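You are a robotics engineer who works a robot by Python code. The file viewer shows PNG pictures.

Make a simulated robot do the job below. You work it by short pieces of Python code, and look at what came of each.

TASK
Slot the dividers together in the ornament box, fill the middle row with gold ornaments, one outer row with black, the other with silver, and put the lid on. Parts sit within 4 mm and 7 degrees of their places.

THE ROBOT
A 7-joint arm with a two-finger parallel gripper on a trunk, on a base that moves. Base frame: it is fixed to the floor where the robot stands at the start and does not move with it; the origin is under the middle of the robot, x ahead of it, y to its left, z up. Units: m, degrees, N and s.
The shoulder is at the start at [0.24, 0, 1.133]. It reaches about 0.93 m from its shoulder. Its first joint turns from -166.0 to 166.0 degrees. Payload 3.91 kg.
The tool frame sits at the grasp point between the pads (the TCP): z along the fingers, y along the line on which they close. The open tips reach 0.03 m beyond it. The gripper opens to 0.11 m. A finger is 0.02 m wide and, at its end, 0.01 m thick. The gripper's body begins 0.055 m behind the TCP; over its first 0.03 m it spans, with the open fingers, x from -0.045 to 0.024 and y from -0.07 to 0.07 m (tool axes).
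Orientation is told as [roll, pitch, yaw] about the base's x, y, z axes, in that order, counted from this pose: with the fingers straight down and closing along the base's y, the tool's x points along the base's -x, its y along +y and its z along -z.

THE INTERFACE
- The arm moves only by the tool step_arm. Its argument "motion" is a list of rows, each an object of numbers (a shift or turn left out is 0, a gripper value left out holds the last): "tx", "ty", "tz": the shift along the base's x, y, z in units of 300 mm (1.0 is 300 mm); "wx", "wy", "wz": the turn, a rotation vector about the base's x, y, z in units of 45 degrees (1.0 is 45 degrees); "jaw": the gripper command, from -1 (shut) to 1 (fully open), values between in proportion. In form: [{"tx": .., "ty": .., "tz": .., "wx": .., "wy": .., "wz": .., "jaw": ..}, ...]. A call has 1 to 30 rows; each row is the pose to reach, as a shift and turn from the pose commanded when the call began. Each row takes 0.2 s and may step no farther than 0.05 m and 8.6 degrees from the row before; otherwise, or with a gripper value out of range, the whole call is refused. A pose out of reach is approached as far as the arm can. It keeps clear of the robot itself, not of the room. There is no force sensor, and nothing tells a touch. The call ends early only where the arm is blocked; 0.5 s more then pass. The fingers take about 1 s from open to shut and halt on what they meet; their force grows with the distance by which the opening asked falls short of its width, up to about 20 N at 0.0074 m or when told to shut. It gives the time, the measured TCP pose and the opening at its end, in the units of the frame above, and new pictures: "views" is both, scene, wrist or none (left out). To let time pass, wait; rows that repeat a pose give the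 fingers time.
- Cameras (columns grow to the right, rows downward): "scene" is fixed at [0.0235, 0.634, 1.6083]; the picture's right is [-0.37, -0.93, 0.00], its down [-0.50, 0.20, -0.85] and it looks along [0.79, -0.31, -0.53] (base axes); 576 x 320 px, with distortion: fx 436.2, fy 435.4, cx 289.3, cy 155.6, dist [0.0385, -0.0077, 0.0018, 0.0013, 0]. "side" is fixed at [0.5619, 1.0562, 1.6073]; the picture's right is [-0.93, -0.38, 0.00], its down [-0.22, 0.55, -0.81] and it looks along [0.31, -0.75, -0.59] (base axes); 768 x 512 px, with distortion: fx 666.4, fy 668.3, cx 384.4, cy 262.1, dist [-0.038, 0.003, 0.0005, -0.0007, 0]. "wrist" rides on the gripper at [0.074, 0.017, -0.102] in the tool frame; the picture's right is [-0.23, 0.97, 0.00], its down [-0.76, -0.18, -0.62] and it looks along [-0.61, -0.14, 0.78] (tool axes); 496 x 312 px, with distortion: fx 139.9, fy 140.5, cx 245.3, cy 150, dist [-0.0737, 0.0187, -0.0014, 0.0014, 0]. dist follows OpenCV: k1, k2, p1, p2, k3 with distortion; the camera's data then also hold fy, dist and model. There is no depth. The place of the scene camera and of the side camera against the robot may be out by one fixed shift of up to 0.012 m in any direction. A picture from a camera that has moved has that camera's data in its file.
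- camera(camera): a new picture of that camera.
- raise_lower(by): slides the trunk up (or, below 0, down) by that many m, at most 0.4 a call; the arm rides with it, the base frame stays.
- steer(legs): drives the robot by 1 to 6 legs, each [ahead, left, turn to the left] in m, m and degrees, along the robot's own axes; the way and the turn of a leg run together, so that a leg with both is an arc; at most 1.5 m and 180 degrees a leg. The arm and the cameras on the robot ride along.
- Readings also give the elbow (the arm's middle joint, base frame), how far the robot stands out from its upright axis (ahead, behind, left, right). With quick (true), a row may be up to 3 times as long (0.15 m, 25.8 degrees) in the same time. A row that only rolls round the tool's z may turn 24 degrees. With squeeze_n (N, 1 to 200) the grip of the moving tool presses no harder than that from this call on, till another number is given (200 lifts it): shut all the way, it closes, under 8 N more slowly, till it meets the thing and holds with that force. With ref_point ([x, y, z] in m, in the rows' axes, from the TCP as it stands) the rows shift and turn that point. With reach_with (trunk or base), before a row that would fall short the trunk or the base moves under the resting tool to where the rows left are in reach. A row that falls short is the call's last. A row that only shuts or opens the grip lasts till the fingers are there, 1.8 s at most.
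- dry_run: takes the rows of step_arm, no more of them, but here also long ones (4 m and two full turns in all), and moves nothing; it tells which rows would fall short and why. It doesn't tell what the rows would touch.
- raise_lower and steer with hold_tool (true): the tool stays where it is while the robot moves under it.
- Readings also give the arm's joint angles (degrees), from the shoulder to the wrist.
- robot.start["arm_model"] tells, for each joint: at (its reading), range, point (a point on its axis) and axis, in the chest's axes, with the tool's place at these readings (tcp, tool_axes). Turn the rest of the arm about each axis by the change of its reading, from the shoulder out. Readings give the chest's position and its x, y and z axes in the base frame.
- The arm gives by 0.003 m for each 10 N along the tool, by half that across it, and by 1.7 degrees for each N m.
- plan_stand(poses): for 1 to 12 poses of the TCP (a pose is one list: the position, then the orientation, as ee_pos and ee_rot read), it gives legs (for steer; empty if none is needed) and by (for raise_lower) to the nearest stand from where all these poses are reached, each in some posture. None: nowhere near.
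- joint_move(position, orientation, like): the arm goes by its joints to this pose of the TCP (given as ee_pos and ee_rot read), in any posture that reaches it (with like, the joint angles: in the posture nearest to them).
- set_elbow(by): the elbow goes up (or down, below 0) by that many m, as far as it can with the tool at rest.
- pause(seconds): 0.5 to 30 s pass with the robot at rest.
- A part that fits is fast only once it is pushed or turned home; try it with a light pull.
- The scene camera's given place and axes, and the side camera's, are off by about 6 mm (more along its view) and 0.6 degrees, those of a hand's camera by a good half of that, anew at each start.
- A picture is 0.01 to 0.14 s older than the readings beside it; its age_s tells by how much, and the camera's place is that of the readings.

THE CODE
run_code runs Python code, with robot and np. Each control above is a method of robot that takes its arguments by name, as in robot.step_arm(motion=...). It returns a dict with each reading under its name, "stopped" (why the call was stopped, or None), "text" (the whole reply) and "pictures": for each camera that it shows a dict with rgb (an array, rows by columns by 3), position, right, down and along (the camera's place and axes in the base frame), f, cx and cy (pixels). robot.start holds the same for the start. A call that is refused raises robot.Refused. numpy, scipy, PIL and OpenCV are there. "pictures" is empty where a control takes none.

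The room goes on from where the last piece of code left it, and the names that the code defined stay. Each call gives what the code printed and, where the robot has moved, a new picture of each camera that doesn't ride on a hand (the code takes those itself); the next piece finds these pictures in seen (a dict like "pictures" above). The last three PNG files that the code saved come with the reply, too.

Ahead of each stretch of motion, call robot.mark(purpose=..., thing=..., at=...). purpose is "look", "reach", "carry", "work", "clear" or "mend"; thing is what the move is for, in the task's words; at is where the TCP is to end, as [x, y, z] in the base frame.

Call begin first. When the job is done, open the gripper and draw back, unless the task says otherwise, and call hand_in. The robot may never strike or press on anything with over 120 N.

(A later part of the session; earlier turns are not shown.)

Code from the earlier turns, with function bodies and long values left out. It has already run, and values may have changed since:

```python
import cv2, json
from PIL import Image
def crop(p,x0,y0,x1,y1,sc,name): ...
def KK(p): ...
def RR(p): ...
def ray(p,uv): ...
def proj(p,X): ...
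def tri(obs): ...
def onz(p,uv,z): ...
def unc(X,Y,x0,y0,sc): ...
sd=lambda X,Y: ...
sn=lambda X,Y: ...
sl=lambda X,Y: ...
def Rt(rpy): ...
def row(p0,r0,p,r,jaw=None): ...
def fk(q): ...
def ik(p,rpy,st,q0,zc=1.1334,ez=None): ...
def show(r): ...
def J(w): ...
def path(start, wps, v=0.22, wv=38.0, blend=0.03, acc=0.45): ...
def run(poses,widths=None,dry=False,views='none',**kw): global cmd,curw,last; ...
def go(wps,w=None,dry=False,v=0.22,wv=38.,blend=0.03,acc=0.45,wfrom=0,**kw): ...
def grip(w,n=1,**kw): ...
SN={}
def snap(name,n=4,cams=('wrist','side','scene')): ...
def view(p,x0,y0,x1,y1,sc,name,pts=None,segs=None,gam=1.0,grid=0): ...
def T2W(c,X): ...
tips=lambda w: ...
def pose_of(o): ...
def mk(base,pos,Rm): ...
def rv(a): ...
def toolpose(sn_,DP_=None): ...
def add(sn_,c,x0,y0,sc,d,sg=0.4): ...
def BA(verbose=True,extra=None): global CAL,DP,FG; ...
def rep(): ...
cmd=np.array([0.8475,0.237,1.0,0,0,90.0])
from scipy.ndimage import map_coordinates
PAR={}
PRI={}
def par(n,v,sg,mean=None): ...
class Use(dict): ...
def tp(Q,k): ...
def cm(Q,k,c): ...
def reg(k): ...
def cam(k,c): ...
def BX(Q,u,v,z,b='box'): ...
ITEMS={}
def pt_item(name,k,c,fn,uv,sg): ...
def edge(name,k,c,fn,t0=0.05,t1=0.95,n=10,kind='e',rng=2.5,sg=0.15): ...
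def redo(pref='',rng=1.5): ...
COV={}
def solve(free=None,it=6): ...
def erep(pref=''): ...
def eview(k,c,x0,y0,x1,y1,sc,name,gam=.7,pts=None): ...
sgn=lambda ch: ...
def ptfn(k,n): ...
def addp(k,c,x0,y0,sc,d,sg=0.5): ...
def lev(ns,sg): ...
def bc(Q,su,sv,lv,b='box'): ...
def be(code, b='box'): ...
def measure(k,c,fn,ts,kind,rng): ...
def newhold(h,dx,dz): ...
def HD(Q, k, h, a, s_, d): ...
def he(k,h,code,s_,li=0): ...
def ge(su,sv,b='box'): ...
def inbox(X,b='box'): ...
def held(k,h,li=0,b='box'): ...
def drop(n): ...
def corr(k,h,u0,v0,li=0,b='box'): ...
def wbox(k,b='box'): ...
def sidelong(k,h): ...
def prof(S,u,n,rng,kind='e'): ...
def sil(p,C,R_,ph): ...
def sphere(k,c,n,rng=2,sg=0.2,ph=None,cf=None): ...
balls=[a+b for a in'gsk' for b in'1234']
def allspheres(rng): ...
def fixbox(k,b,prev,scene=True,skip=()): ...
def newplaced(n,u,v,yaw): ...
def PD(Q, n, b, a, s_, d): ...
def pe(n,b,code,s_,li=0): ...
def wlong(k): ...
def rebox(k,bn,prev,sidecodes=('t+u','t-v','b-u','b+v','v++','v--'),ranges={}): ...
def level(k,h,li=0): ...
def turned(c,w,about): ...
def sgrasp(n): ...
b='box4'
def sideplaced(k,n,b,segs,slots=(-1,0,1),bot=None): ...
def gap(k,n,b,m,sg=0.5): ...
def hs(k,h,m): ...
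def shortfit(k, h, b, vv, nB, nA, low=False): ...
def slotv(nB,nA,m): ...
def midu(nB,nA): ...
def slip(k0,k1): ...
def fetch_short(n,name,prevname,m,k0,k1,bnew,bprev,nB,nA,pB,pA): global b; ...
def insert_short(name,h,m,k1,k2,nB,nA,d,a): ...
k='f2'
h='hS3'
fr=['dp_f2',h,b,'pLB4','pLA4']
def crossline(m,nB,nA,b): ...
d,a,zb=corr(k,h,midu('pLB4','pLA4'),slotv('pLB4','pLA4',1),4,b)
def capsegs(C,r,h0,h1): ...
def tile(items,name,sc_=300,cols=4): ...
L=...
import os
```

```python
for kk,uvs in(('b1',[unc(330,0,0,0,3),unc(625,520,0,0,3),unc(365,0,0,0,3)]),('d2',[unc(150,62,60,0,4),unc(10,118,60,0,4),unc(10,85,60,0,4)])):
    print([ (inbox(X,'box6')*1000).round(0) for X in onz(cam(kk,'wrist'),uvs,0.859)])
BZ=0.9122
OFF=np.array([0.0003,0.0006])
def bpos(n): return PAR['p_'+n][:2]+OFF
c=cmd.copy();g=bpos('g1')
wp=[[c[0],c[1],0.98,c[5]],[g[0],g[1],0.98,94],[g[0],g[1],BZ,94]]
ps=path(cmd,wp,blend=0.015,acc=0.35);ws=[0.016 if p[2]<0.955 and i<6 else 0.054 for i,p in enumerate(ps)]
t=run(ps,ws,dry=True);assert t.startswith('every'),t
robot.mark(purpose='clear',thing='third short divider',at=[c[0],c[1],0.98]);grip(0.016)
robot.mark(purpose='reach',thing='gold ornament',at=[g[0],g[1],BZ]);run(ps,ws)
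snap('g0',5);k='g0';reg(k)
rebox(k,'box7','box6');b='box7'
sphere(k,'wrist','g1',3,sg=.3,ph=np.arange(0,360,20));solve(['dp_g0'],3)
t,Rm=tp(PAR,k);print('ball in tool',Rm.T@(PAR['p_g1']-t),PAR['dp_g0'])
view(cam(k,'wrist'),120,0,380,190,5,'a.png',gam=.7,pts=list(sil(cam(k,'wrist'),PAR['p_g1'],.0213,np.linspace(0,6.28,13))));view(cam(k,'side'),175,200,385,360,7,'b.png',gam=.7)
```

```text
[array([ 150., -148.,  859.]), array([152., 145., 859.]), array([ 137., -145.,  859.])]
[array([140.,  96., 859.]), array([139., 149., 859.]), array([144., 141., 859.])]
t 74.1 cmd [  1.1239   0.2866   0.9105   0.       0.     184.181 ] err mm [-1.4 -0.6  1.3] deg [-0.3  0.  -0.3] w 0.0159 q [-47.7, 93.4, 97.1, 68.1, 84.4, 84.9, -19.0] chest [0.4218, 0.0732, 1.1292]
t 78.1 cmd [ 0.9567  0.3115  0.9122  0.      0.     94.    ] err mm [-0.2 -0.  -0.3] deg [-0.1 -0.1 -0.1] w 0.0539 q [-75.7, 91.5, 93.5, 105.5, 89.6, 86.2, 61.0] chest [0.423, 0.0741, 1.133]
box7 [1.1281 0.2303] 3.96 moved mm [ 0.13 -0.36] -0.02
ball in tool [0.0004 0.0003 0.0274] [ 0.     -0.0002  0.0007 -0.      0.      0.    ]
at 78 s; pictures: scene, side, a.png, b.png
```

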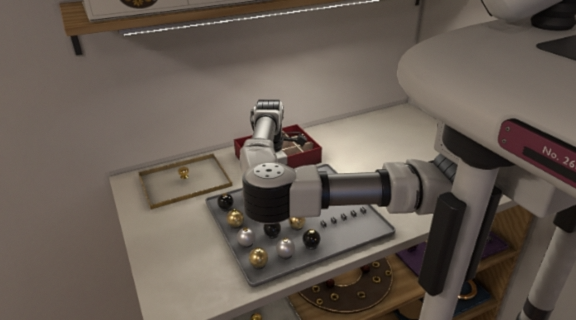

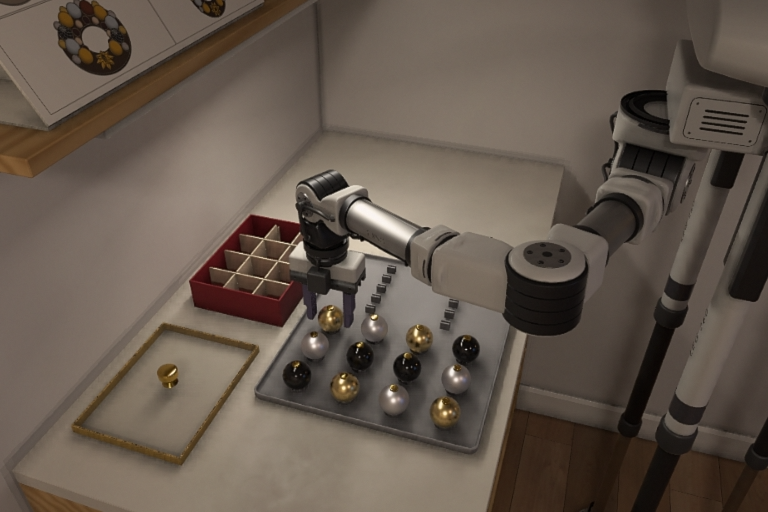

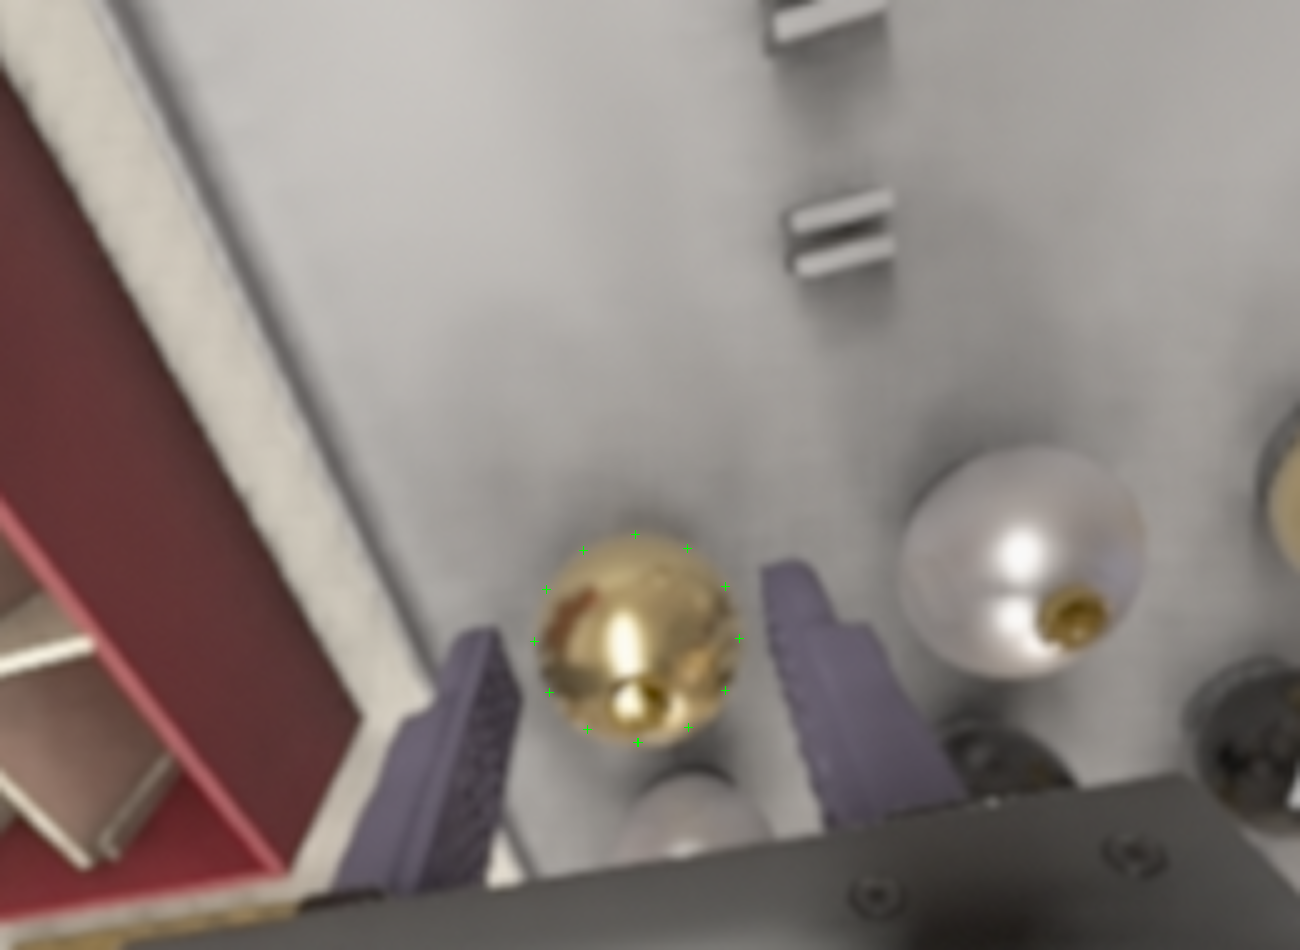

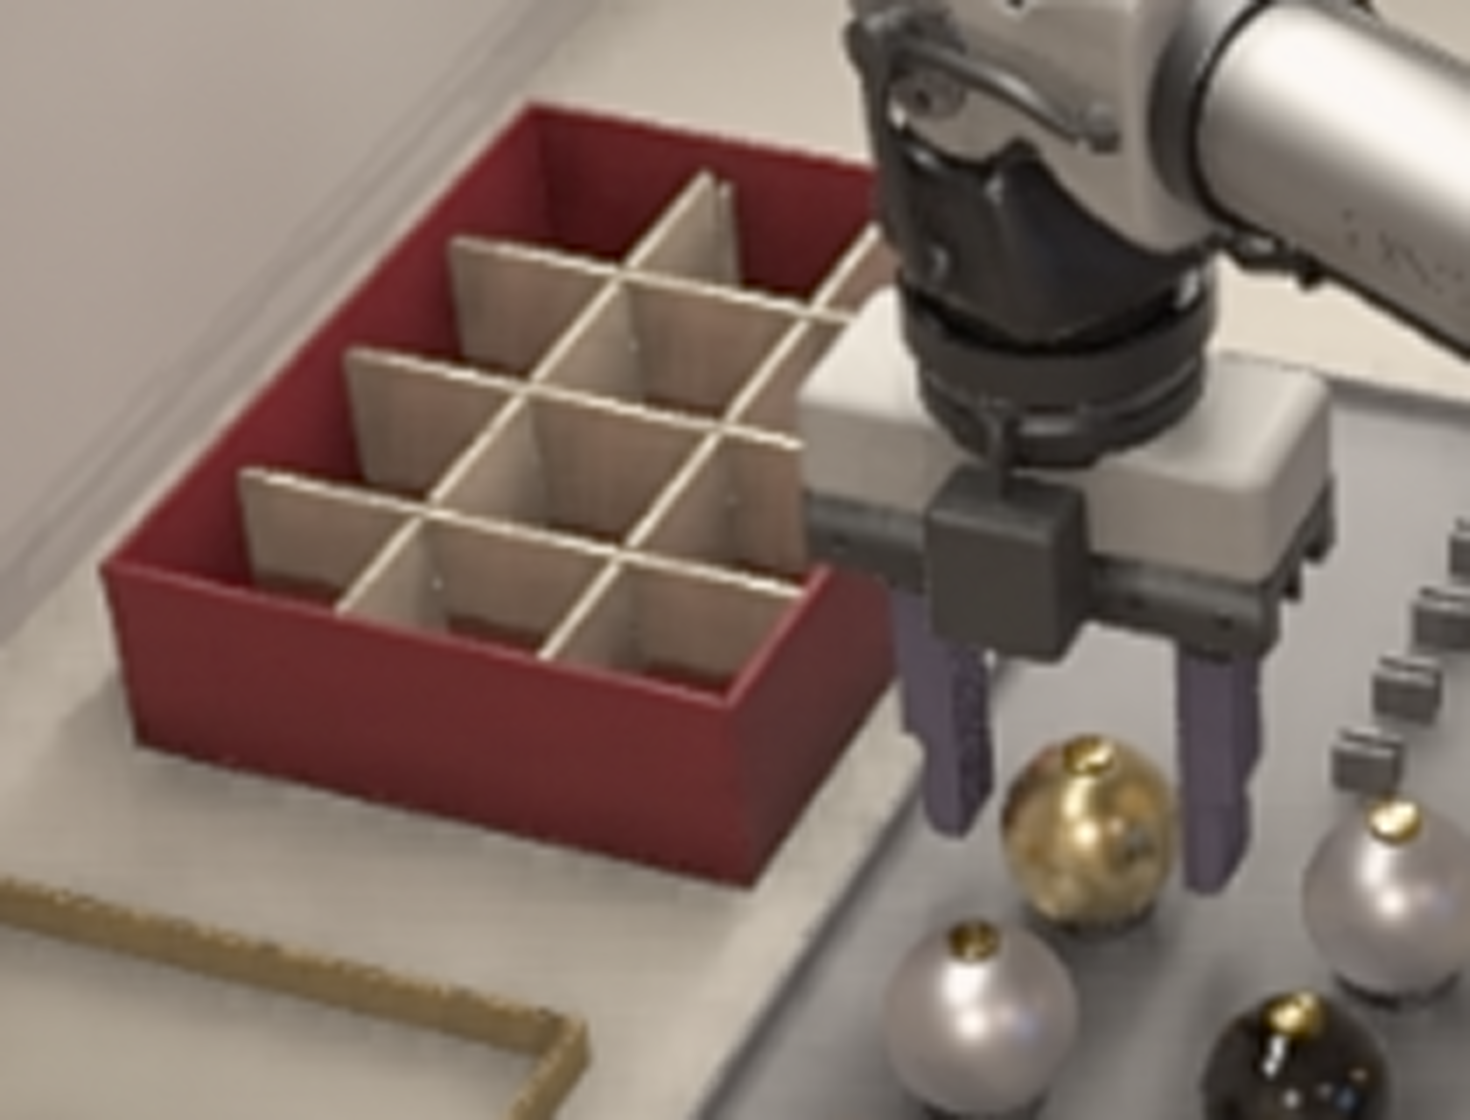

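```python
CU={'far':0.0556,'mid':0.0,'near':-0.0556};CV=[-0.0832,-0.02765,0.02765,0.0832]
def cell(rw,i): return BX(PAR,CU[rw],CV[i],0,b)[:2]
r=grip(0.0,squeeze_n=8);assert 0.036<r['gripper_width']<0.045
q=cell('mid',0)+OFF;PZ=0.939
wp=[[g[0],g[1],0.985,94],[q[0],q[1],0.985,94],[q[0],q[1],PZ,94]]
t=go(wp,dry=True,blend=0.012,acc=0.3);assert t.startswith('every'),t
robot.mark(purpose='carry',thing='gold ornament',at=[q[0],q[1],PZ]);go(wp,blend=0.012,acc=0.3,v=0.2)
snap('g1',5);k='g1';reg(k)
def heldball(k,nm,rng=3):
    par(nm,[0,0,0.0275],[.002,.0005,.002])
    def cf(Q):
        t,Rm=tp(Q,k);return t+Rm@Q[nm]
    sphere(k,'wrist',nm,rng,sg=.3,ph=np.r_[-50:51:12,130:231:12],cf=cf)
    return cf
cf=heldball(k,'hb1');sphere(k,'side','hb1',2,ph=np.r_[-110:-30:10,-30:31:10],cf=cf,sg=.4)
for n in('pLB4','pLA4'):
    edge(n+'a',k,'wrist',pe(n,b,'top',0),.02,.06,3,kind='r',sg=.35)
edge('t-v',k,'wrist',be('t-v',b),.1,.9,8,kind='g');edge('t+u',k,'wrist',be('t+u',b),.02,.25,5,kind='g');edge('t-u',k,'wrist',be('t-u',b),.02,.25,5,kind='g')
solve(['dp_g1','hb1'],3);erep('g1');print(PAR['hb1'],'ball in box',inbox(cf(PAR),b),'tcp',inbox(tp(PAR,k)[0],b))
eview(k,'wrist',100,0,400,190,4,'a.png',pts=list(sil(cam(k,'wrist'),cf(PAR),.0213,np.linspace(0,6.28,13))));view(cam(k,'side'),235,185,335,285,10,'b.png',gam=.7)
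```

```text
t 79.5 cmd [ 0.9567  0.3115  0.9122  0.      0.     94.    ] err mm [-0.4 -0.  -0.3] deg [-0.1 -0.1 -0.1] w 0.0437 q [-75.7, 91.5, 93.5, 105.5, 89.6, 86.2, 61.0] chest [0.423, 0.0741, 1.133]
t 82.7 cmd [ 1.1341  0.1479  0.939   0.      0.     94.    ] err mm [ 0.3 -0.3  1.2] deg [-0.2 -0.1 -0.1] w 0.0437 q [-38.7, 92.3, 92.4, 74.5, 87.3, 88.3, 55.0] chest [0.4217, 0.0734, 1.1409]
g1.wrist.pLB4a n3 0.22±0.09 | g1.wrist.pLA4a n3 0.05±0.07 | g1.wrist.t-v n2 0.00±0.16 | g1.wrist.t+u n5 -0.04±0.04 | g1.wrist.t-u n5 0.01±0.21
[ 0.0009 -0.0004  0.026 ] ball in box [ 0.0008 -0.0834  0.9124] tcp [ 0.0003 -0.0825  0.9384]
at 83 s; pictures: scene, side, a.png, b.png
```

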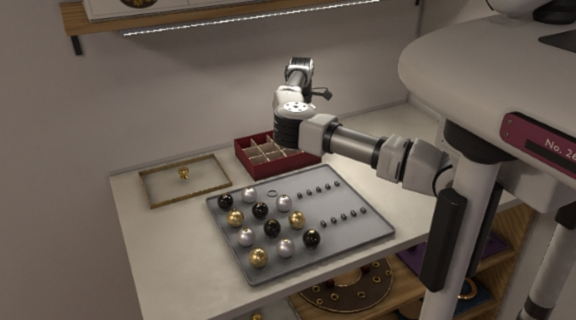

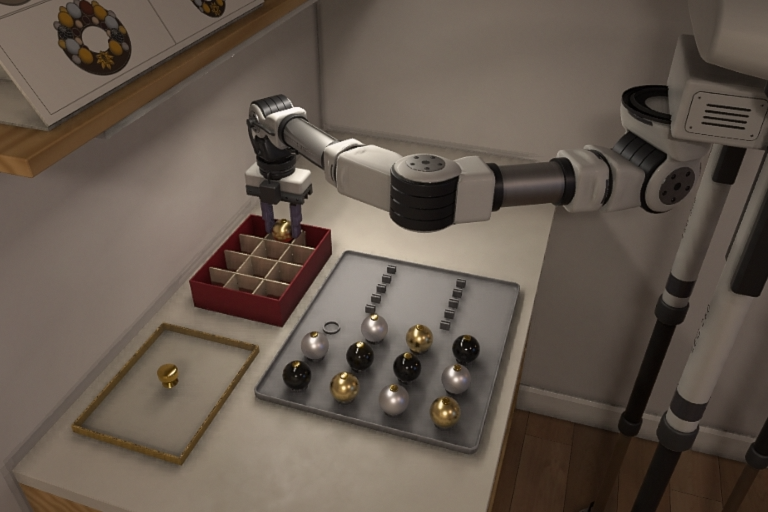

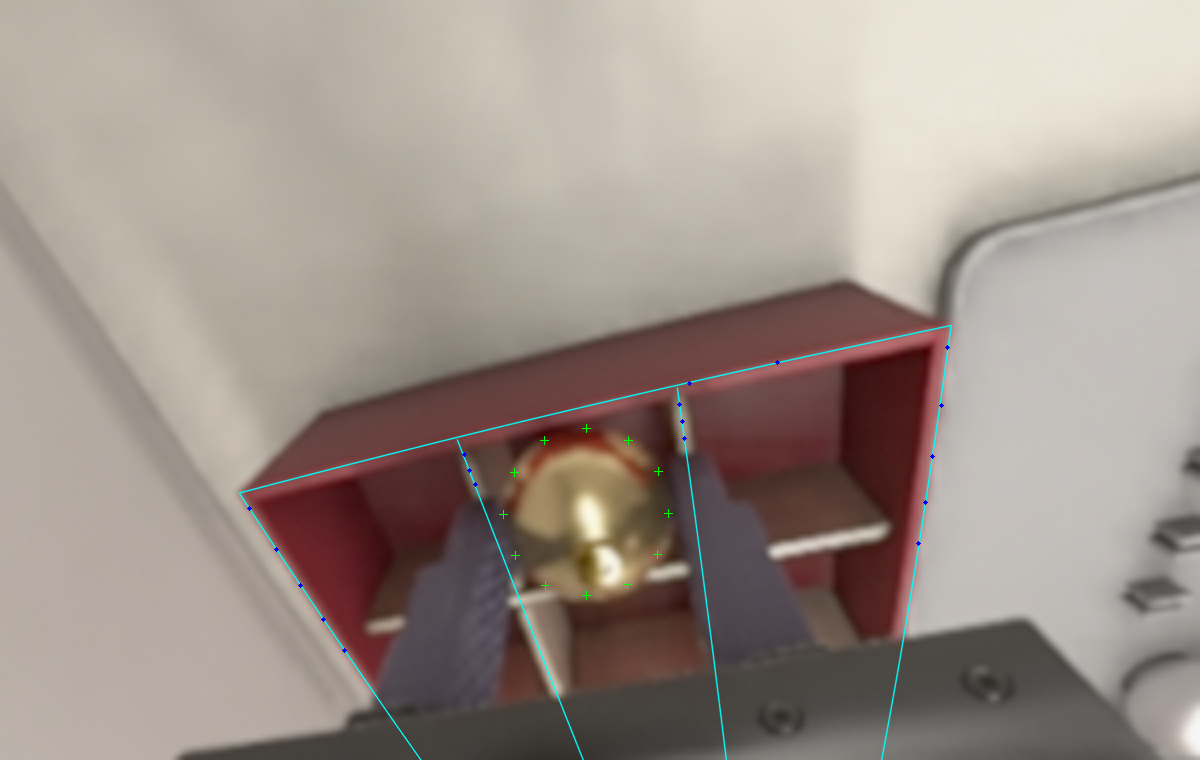

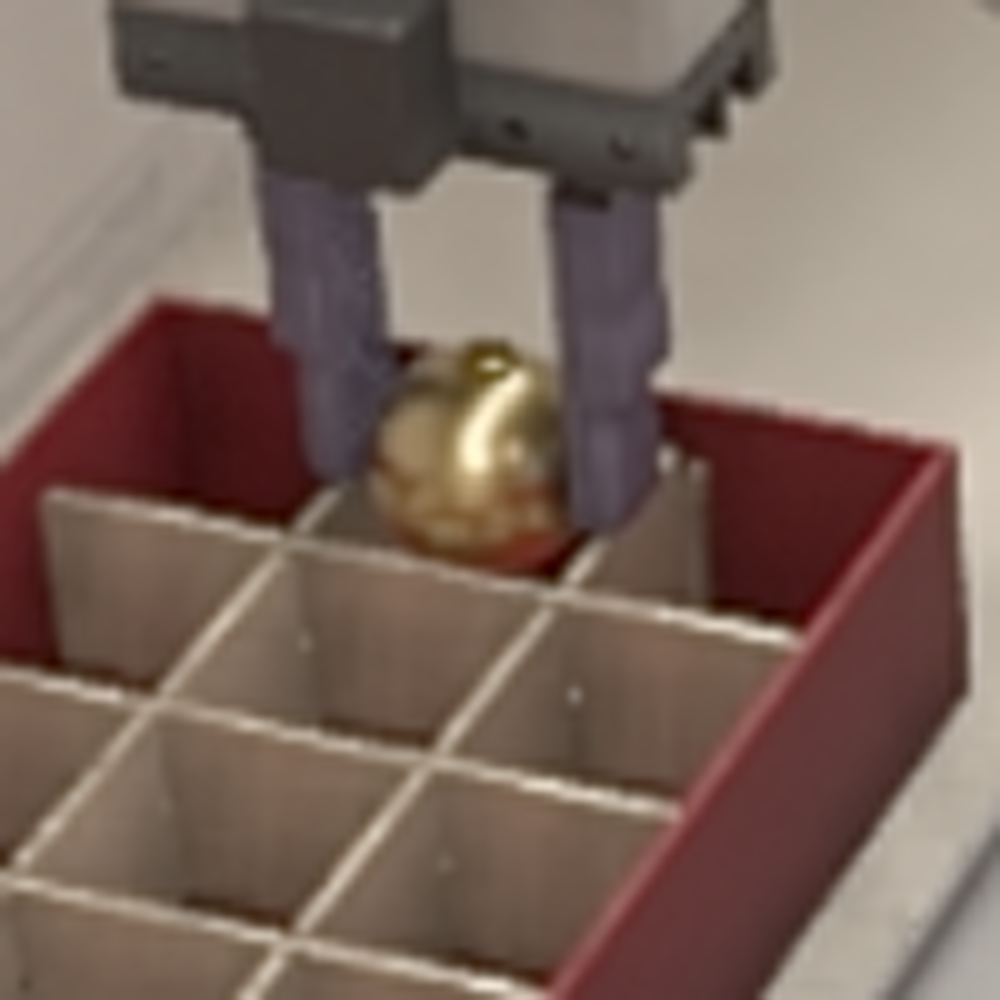

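```python
robot.mark(purpose='clear',thing='gold ornament',at=list(cmd[:3]))
r=grip(0.052)
snap('g2',5);k='g2';reg(k)
C=np.r_[cell('mid',0),0.885]
view(cam(k,'wrist'),180,70,320,180,9,'a.png',gam=.6,pts=list(sil(cam(k,'wrist'),C,.0213,np.linspace(0,6.28,13)))+[C+[0,0,.023]]);view(cam(k,'side'),235,185,335,285,10,'b.png',gam=.7,pts=list(sil(cam(k,'side'),C,.0213,np.linspace(0,6.28,13)))+[C+[0,0,.023]])
```

```text
t 83.4 cmd [ 1.1341  0.1479  0.939   0.      0.     94.    ] err mm [ 0.3 -0.3  1.4] deg [-0.2 -0.1 -0.1] w 0.0524 q [-38.6, 92.3, 92.4, 74.5, 87.3, 88.4, 55.0] chest [0.4217, 0.0734, 1.1409]
at 84 s; pictures: scene, side, a.png, b.png
```

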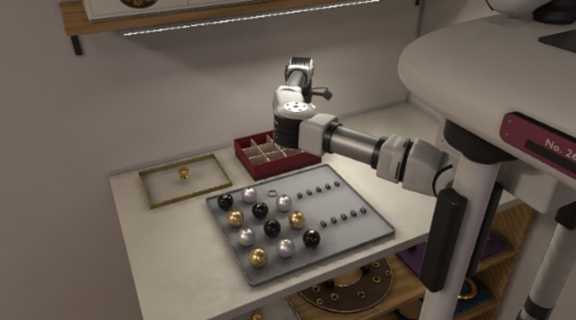

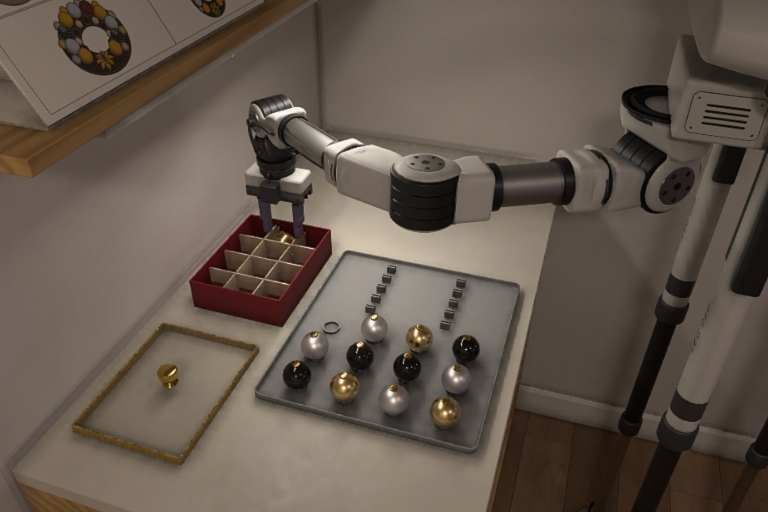

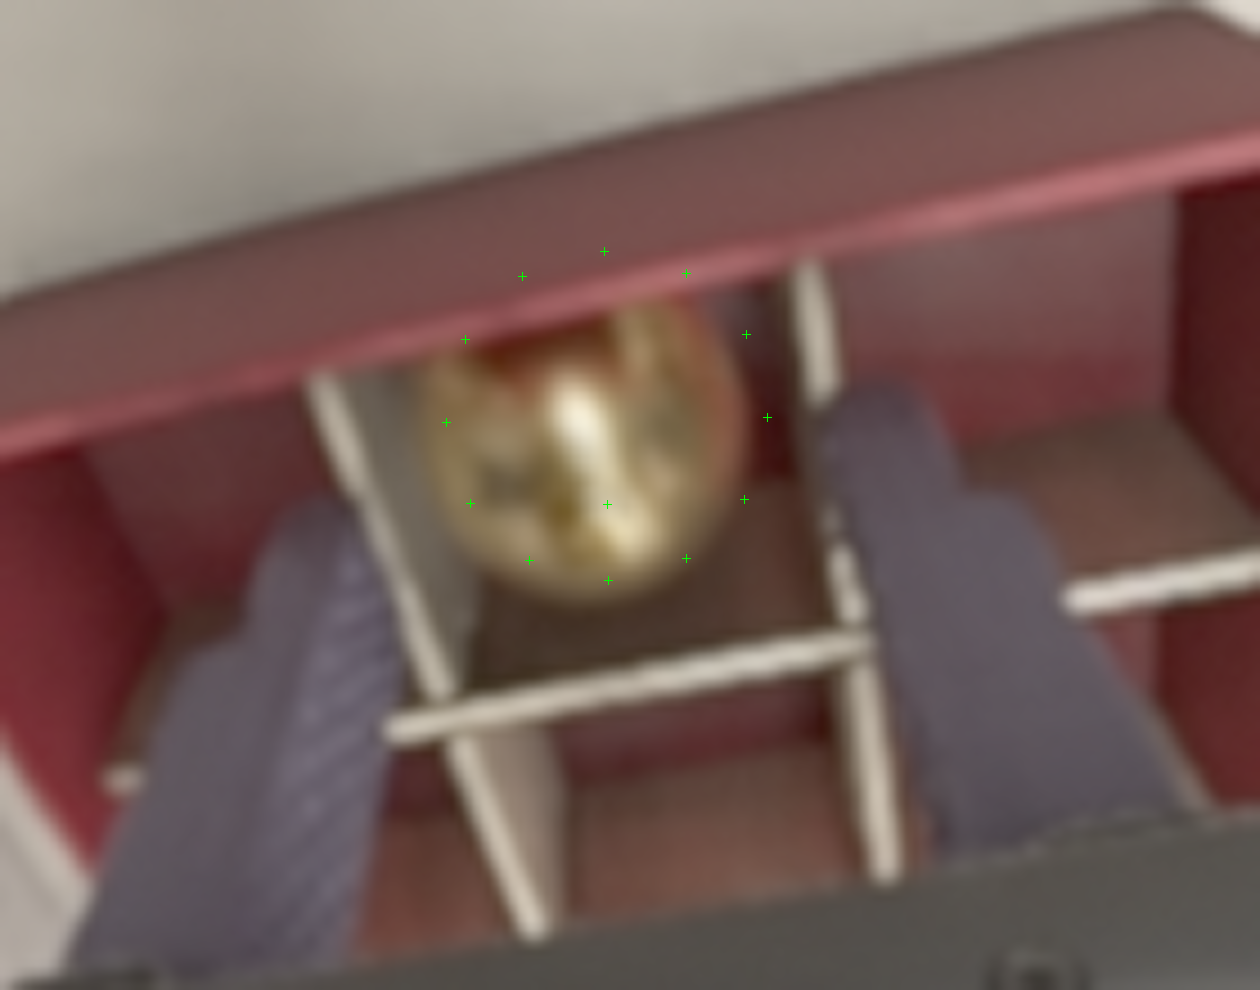

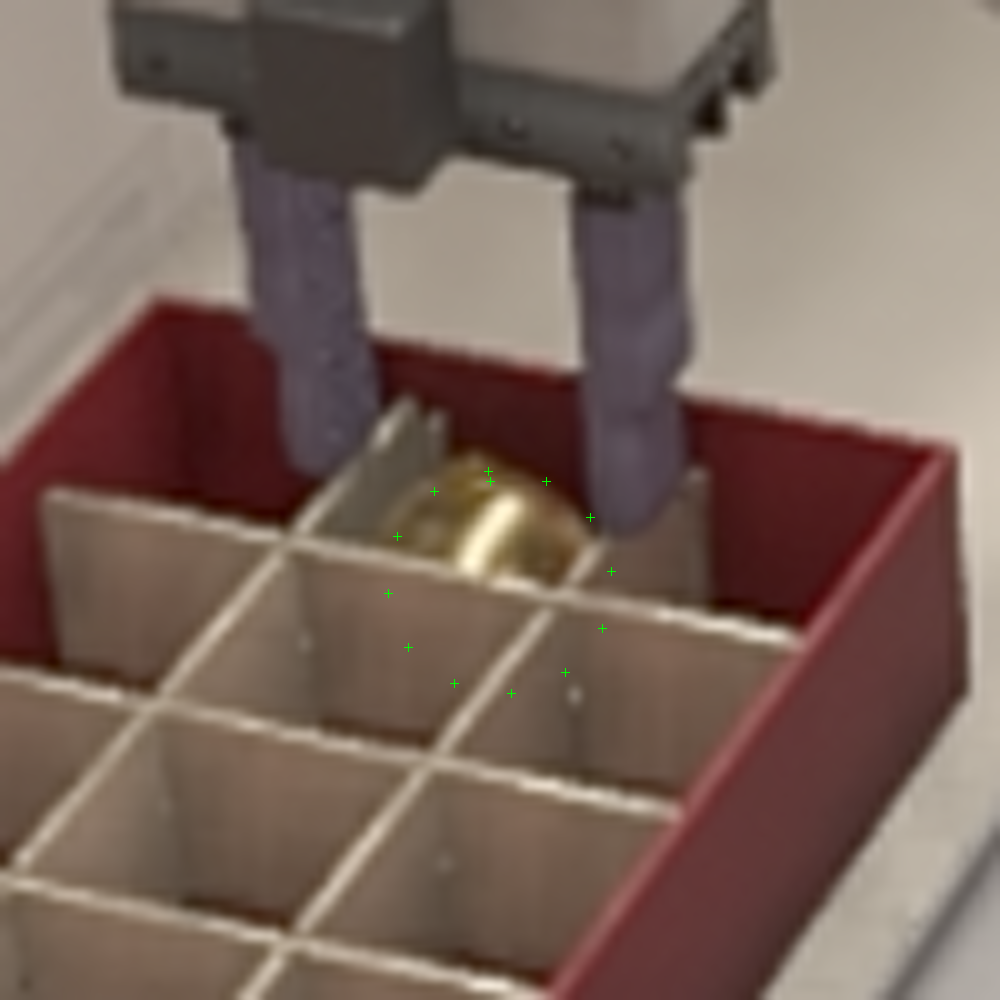

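```python
par('q_g1',C+[0.001,0,0.002],.004);cf=lambda Q:Q['q_g1']
PAR['dp_g2'][:]=PAR['dp_g1']
for rg in(3,1.5):
    sphere('g2','wrist','q_g1',rg,ph=np.arange(-110,111,12),cf=cf);sphere('g2','side','q_g1',rg*.7,ph=np.r_[-60:-10:7,15:55:7],cf=cf);solve(['q_g1'],3)
print(inbox(PAR['q_g1'],b),COV['q_g1'])
NAME={'g':'gold ornament','k':'black ornament','s':'silver ornament'}
def ball(n,rw,i,yw,pz=0.939,bz=BZ,ypick=None):
    ypick=yw if ypick is None else ypick
    c=cmd.copy();g=bpos(n);q=cell(rw,i)+OFF;nm=NAME[n[0]]
    wp=[[c[0],c[1],0.972,c[5]],[g[0],g[1],0.972,ypick],[g[0],g[1],bz,ypick]]
    t=go(wp,dry=True,blend=0.014,acc=0.35);assert t.startswith('every'),t
    robot.mark(purpose='reach',thing=nm,at=[g[0],g[1],bz]);go(wp,w=0.056,wfrom=2,blend=0.014,acc=0.35)
    r=grip(0.0,squeeze_n=8);assert 0.040<r['gripper_width']<0.046
    wp=[[g[0],g[1],0.985,ypick],[q[0],q[1],0.985,yw],[q[0],q[1],pz,yw]]
    t=go(wp,dry=True,blend=0.012,acc=0.3);assert t.startswith('every'),t
    robot.mark(purpose='carry',thing=nm,at=[q[0],q[1],pz]);r=go(wp,blend=0.012,acc=0.3)
    assert 0.040<r['gripper_width']<0.046 and np.abs(np.array(r['ee_pos'])-cmd[:3]).max()<0.004
    robot.mark(purpose='clear',thing=nm,at=[q[0],q[1],pz]);grip(0.052)
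    k='h'+n;snap(k,3);reg(k);return k
def look(k,rw,i,name):
    C=np.r_[cell(rw,i),0.886];view(cam(k,'wrist'),130,0,370,180,4,name,gam=.6,pts=list(sil(cam(k,'wrist'),C,.0215,np.linspace(0,6.28,13)))+[C+[0,0,.023]])
k=ball('g3','mid',1,94);look(k,'mid',1,'a.png');view(cam(k,'side'),225,200,335,300,9,'b.png',gam=.7)
```

```text
[ 0.0028 -0.0823  0.885 ] [0.0001 0.0002 0.0003]
t 87.6 cmd [ 0.8053  0.3001  0.9122  0.      0.     94.    ] err mm [ 0.4 -0.   0.8] deg [-0.1 -0.1  0. ] w 0.0551 q [-98.6, 91.5, 94.0, 131.9, 91.7, 86.0, 57.5] chest [0.4217, 0.0731, 1.1379]
t 89.0 cmd [ 0.8053  0.3001  0.9122  0.      0.     94.    ] err mm [ 0.3 -0.   0.9] deg [-0.1 -0.1  0. ] w 0.0428 q [-98.6, 91.5, 94.0, 131.9, 91.7, 86.1, 57.4] chest [0.4216, 0.0731, 1.138]
t 92.4 cmd [ 1.1303  0.2033  0.939   0.      0.     94.    ] err mm [-1.4 -1.5  0.9] deg [-0.1 -0.1  0. ] w 0.0428 q [-43.1, 92.9, 93.3, 73.3, 86.3, 87.7, 60.7] chest [0.4218, 0.0739, 1.14]
t 93.1 cmd [ 1.1303  0.2033  0.939   0.      0.     94.    ] err mm [-0.6 -0.9  2.3] deg [-0.1 -0.1  0. ] w 0.052 q [-43.1, 93.0, 93.2, 73.3, 86.3, 87.8, 60.7] chest [0.4218, 0.0739, 1.14]
at 93 s; pictures: scene, side, a.png, b.png
```

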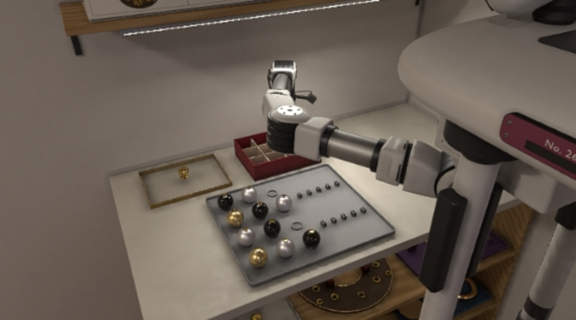

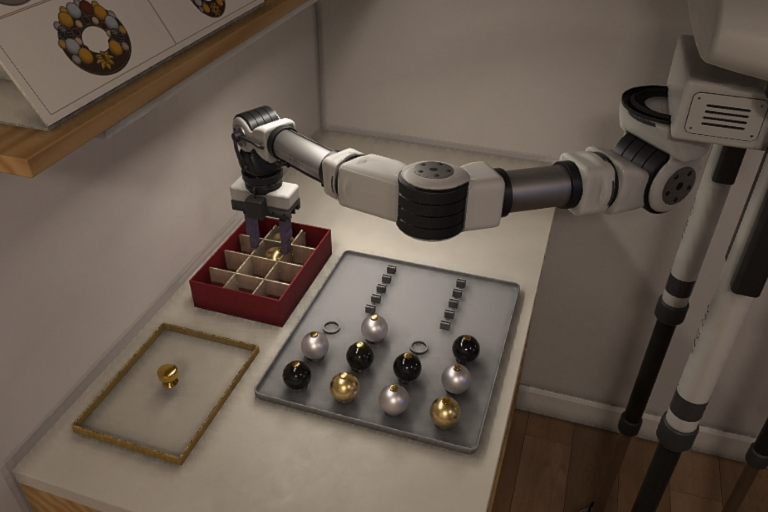

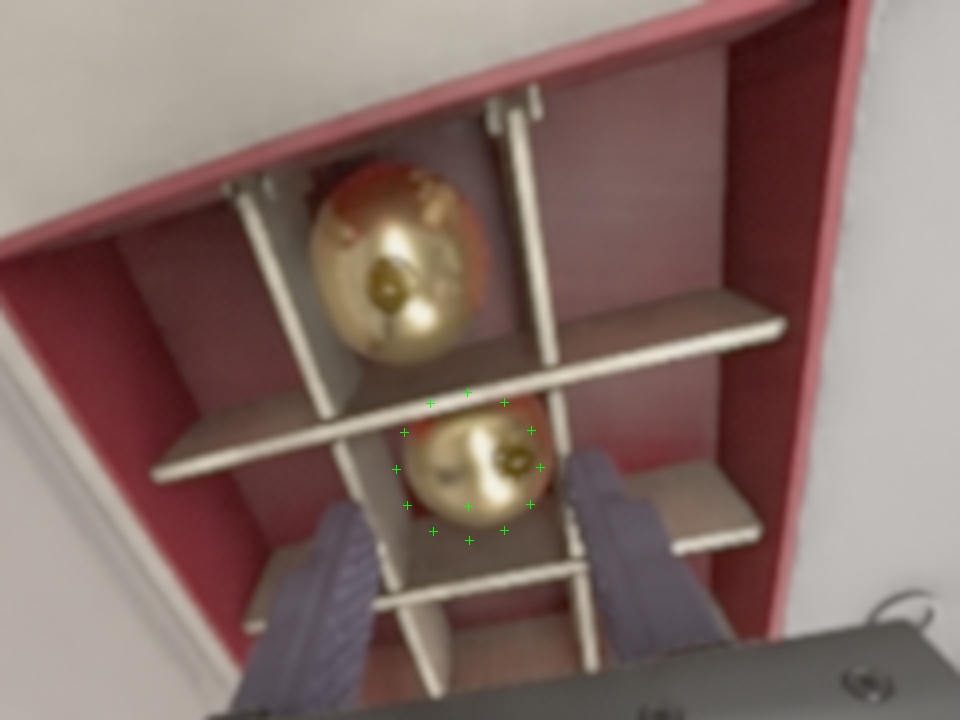

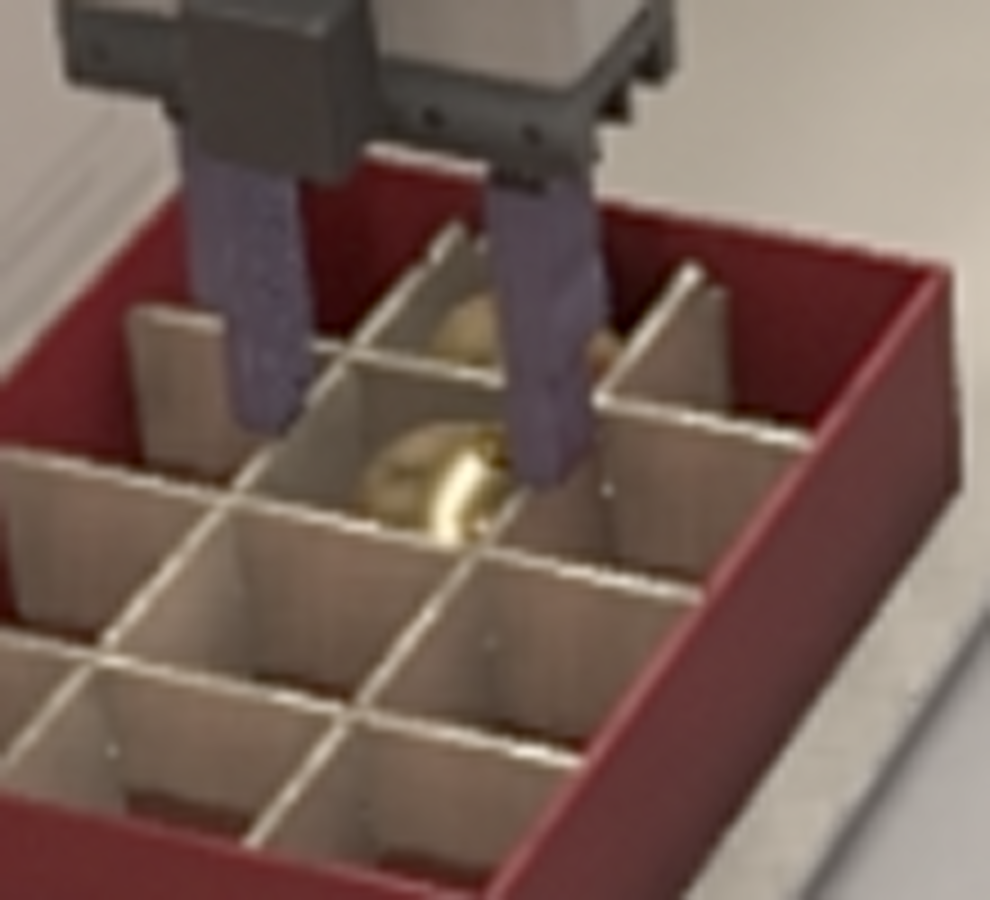

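```python
def gridfit(k,rng=2,tol=None):
    # hand pose against the box from the tops of the grid, leaving out what the fingers and hand hide
    reg(k);PRI['dp_'+k][1][:3]=0.0012;t,Rm=tp(PAR,k);p=cam(k,'wrist');wd=SN[k]['read']['gripper_width']
    def seen_(X):
        u=proj(p,X);c=Rm.T@(X-t);o=Rm.T@(p['position']-t)
        if not(8<u[0]<488 and 5<u[1]<163-(u[0]-248)*.16):return False
        for z in np.linspace(-.05,.032,30):
            q=o+(c-o)*(z-o[2])/(c[2]-o[2])
            if abs(q[0])<.016 and wd/2-.004<abs(q[1])<wd/2+.02:return False
        return np.linalg.norm((X-p['position'])[:2])<.16
    P_=PAR['Ld'][3];n=0
    for su in(-1,1):
        for i,v in enumerate(CV):
            f=lambda Q,su=su,v=v:(BX(Q,su*P_/2,v-.015,.9074,b),BX(Q,su*P_/2,v+.015,.9074,b))
            if all(seen_(X) for X in f(PAR)): edge('GL%d%d'%(su,i),k,'wrist',f,0,1,3,kind='r',rng=rng,sg=.35);n+=1
    for m in(-1,0,1):
        for rw,u in CU.items():
            f=lambda Q,m=m,u=u,b=b:(BX(Q,u-.014,m*P_,.9074,b),BX(Q,u+.014,m*P_,.9074,b))
            if all(seen_(X) for X in f(PAR)): edge('GS%d%s'%(m,rw),k,'wrist',f,0,1,3,kind='r',rng=rng,sg=.35);n+=1
    solve(['dp_'+k],3);return n
def findball(k,rw,i,ph=None):
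    # brute search for the outline in the wrist picture, at the height of a ball on the floor
    p=cam(k,'wrist');S=SN[k]['wrist'];im=cv2.GaussianBlur(S['f32'],(0,0),.6);best=[]
    ph=np.radians(np.arange(0,360,8));C0=np.r_[cell(rw,i),0.885]
    chroma=im[...,1]-0.0*im[...,0]
    for du in np.arange(-6.5,6.6,.5):
        for dv in np.arange(-6.5,6.6,.5):
            C=BX(PAR,CU[rw]+du/1e3,CV[i]+dv/1e3,0.885,b);a=proj(p,sil(p,C,.0203,ph));c_=proj(p,sil(p,C,.0223,ph))
            g=np.linalg.norm(np.stack([map_coordinates(im[...,j],[a[:,1],a[:,0]],order=1)-map_coordinates(im[...,j],[c_[:,1],c_[:,0]],order=1) for j in range(3)]),axis=0)
            best.append((np.minimum(g,30).mean(),du,dv))
    _,du,dv=max(best);return du,dv,BX(PAR,CU[rw]+du/1e3,CV[i]+dv/1e3,0.885,b)
def report(k,cells,name):
    n=gridfit(k);p=cam(k,'wrist');pts_=[];o=[]
    for rw,i in cells:
        du,dv,C=findball(k,rw,i);o.append((rw,i,float(du),float(dv)));pts_+=list(sil(p,C,.0213,np.linspace(0,6.28,13)))+[C+[0,0,.023]]
    print(k,n,'edges; offsets mm',o);view(p,90,0,410,180,4,name,gam=.6,pts=pts_)
snap('hg3b',4);report('hg3b',[('mid',0),('mid',1)],'a.png')
print(np.abs(SN['hg3b']['wrist']['f32']-SN['hg3']['wrist']['f32'])[100:135,230:270].mean())
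```

```text
hg3b 6 edges; offsets mm [('mid', 0, 3.5, 0.0), ('mid', 1, -5.0, -2.5)]
3.343294
at 93 s; pictures: a.png
```

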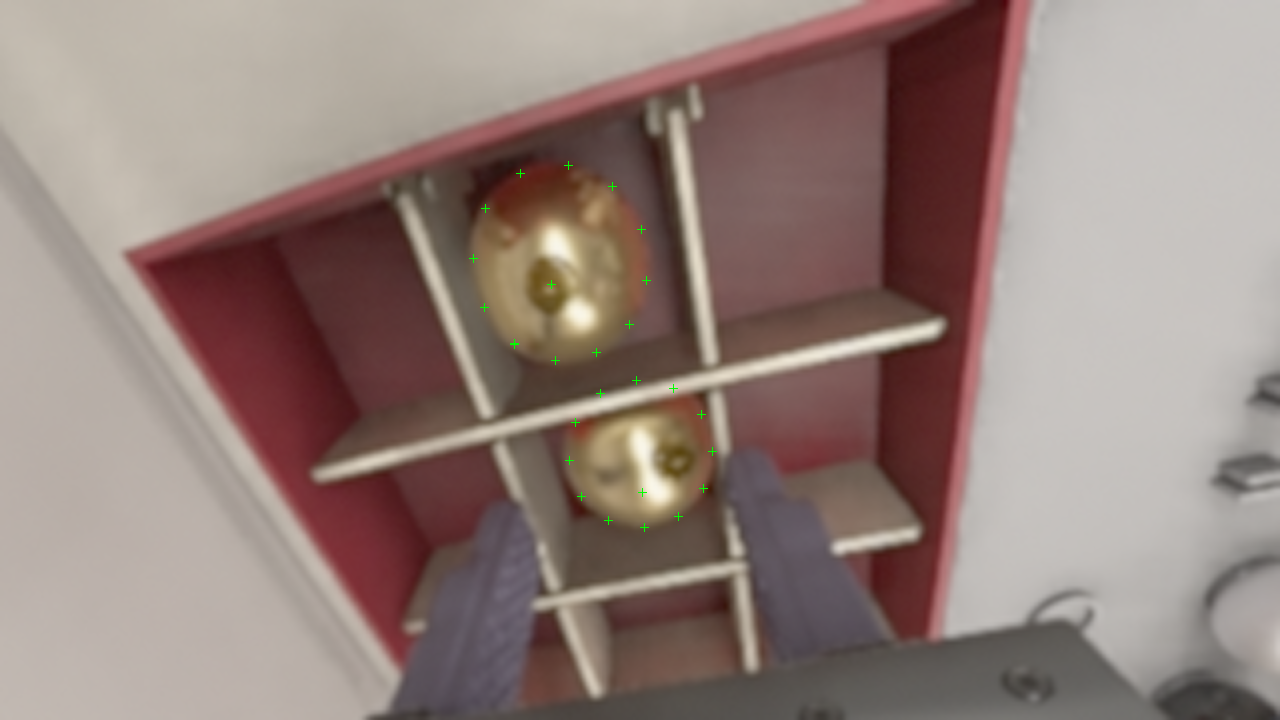

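```python
def ball(n,rw,i,yw,pz=0.939,bz=0.9102,sq=5,wo=0.066,ypick=None,rel=True):
    ypick=yw if ypick is None else ypick
    c=cmd.copy();g=bpos(n);q=cell(rw,i)+OFF;nm=NAME[n[0]]
    wp=[[c[0],c[1],0.972,c[5]],[g[0],g[1],0.972,ypick],[g[0],g[1],bz,ypick]]
    t=go(wp,dry=True,blend=0.014,acc=0.35);assert t.startswith('every'),t
    robot.mark(purpose='reach',thing=nm,at=[g[0],g[1],bz]);go(wp,w=0.056,wfrom=3,blend=0.014,acc=0.35)
    r=grip(0.0,squeeze_n=sq);assert 0.040<r['gripper_width']<0.047
    wp=[[g[0],g[1],0.985,ypick],[q[0],q[1],0.985,yw],[q[0],q[1],pz,yw]]
    t=go(wp,dry=True,blend=0.012,acc=0.3);assert t.startswith('every'),t
    robot.mark(purpose='carry',thing=nm,at=[q[0],q[1],pz]);r=go(wp,blend=0.012,acc=0.3)
    assert 0.040<r['gripper_width']<0.047 and np.abs(np.array(r['ee_pos'])-cmd[:3]).max()<0.004
    snap('i'+n,3,cams=('wrist','side'));reg('i'+n)
    if not rel:return 'i'+n
    robot.mark(purpose='clear',thing=nm,at=[q[0],q[1],pz]);grip(wo,squeeze_n=200)
    k='h'+n;snap(k,3);reg(k);return k
k=ball('g2','mid',2,94);report(k,[('mid',1),('mid',2)],'a.png')
gridfit('ig2');t,Rm=tp(PAR,'ig2');print('tcp in box',inbox(t,b));C=t+Rm@[0,0,.025]
view(cam('ig2','wrist'),180,70,320,180,9,'b.png',gam=.6,pts=list(sil(cam('ig2','wrist'),C,.0213,np.linspace(0,6.28,13)))+[C+[0,0,.023]])
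```

```text
t 96.4 cmd [ 0.8709  0.442   0.9102  0.      0.     94.    ] err mm [ 0.5 -0.9  0.4] deg [-0.1 -0.1  0. ] w 0.0559 q [-92.6, 91.3, 93.8, 103.3, 89.7, 86.0, 80.0] chest [0.421, 0.0741, 1.135]
t 98.0 cmd [ 0.8709  0.442   0.9102  0.      0.     94.    ] err mm [ 0.5 -1.   0.5] deg [-0.2 -0.1  0. ] w 0.0434 q [-92.6, 91.3, 93.8, 103.3, 89.7, 86.0, 80.0] chest [0.4209, 0.0741, 1.135]
t 101.2 cmd [ 1.1265  0.2585  0.939   0.      0.     94.    ] err mm [ 0.3 -1.   0.5] deg [-0.2 -0.1  0. ] w 0.0434 q [-46.5, 93.7, 93.6, 70.0, 85.4, 87.9, 67.4] chest [0.4208, 0.0741, 1.135]
t 102.0 cmd [ 1.1265  0.2585  0.939   0.      0.     94.    ] err mm [ 0.3 -1.   0.4] deg [-0.2 -0.1  0. ] w 0.0656 q [-46.5, 93.7, 93.6, 70.0, 85.4, 87.9, 67.4] chest [0.4209, 0.0741, 1.135]
hg2 10 edges; offsets mm [('mid', 1, -5.0, -5.0), ('mid', 2, -4.5, -3.0)]
tcp in box [0.0008 0.0282 0.9394]
at 102 s; pictures: scene, side, a.png, b.png
```

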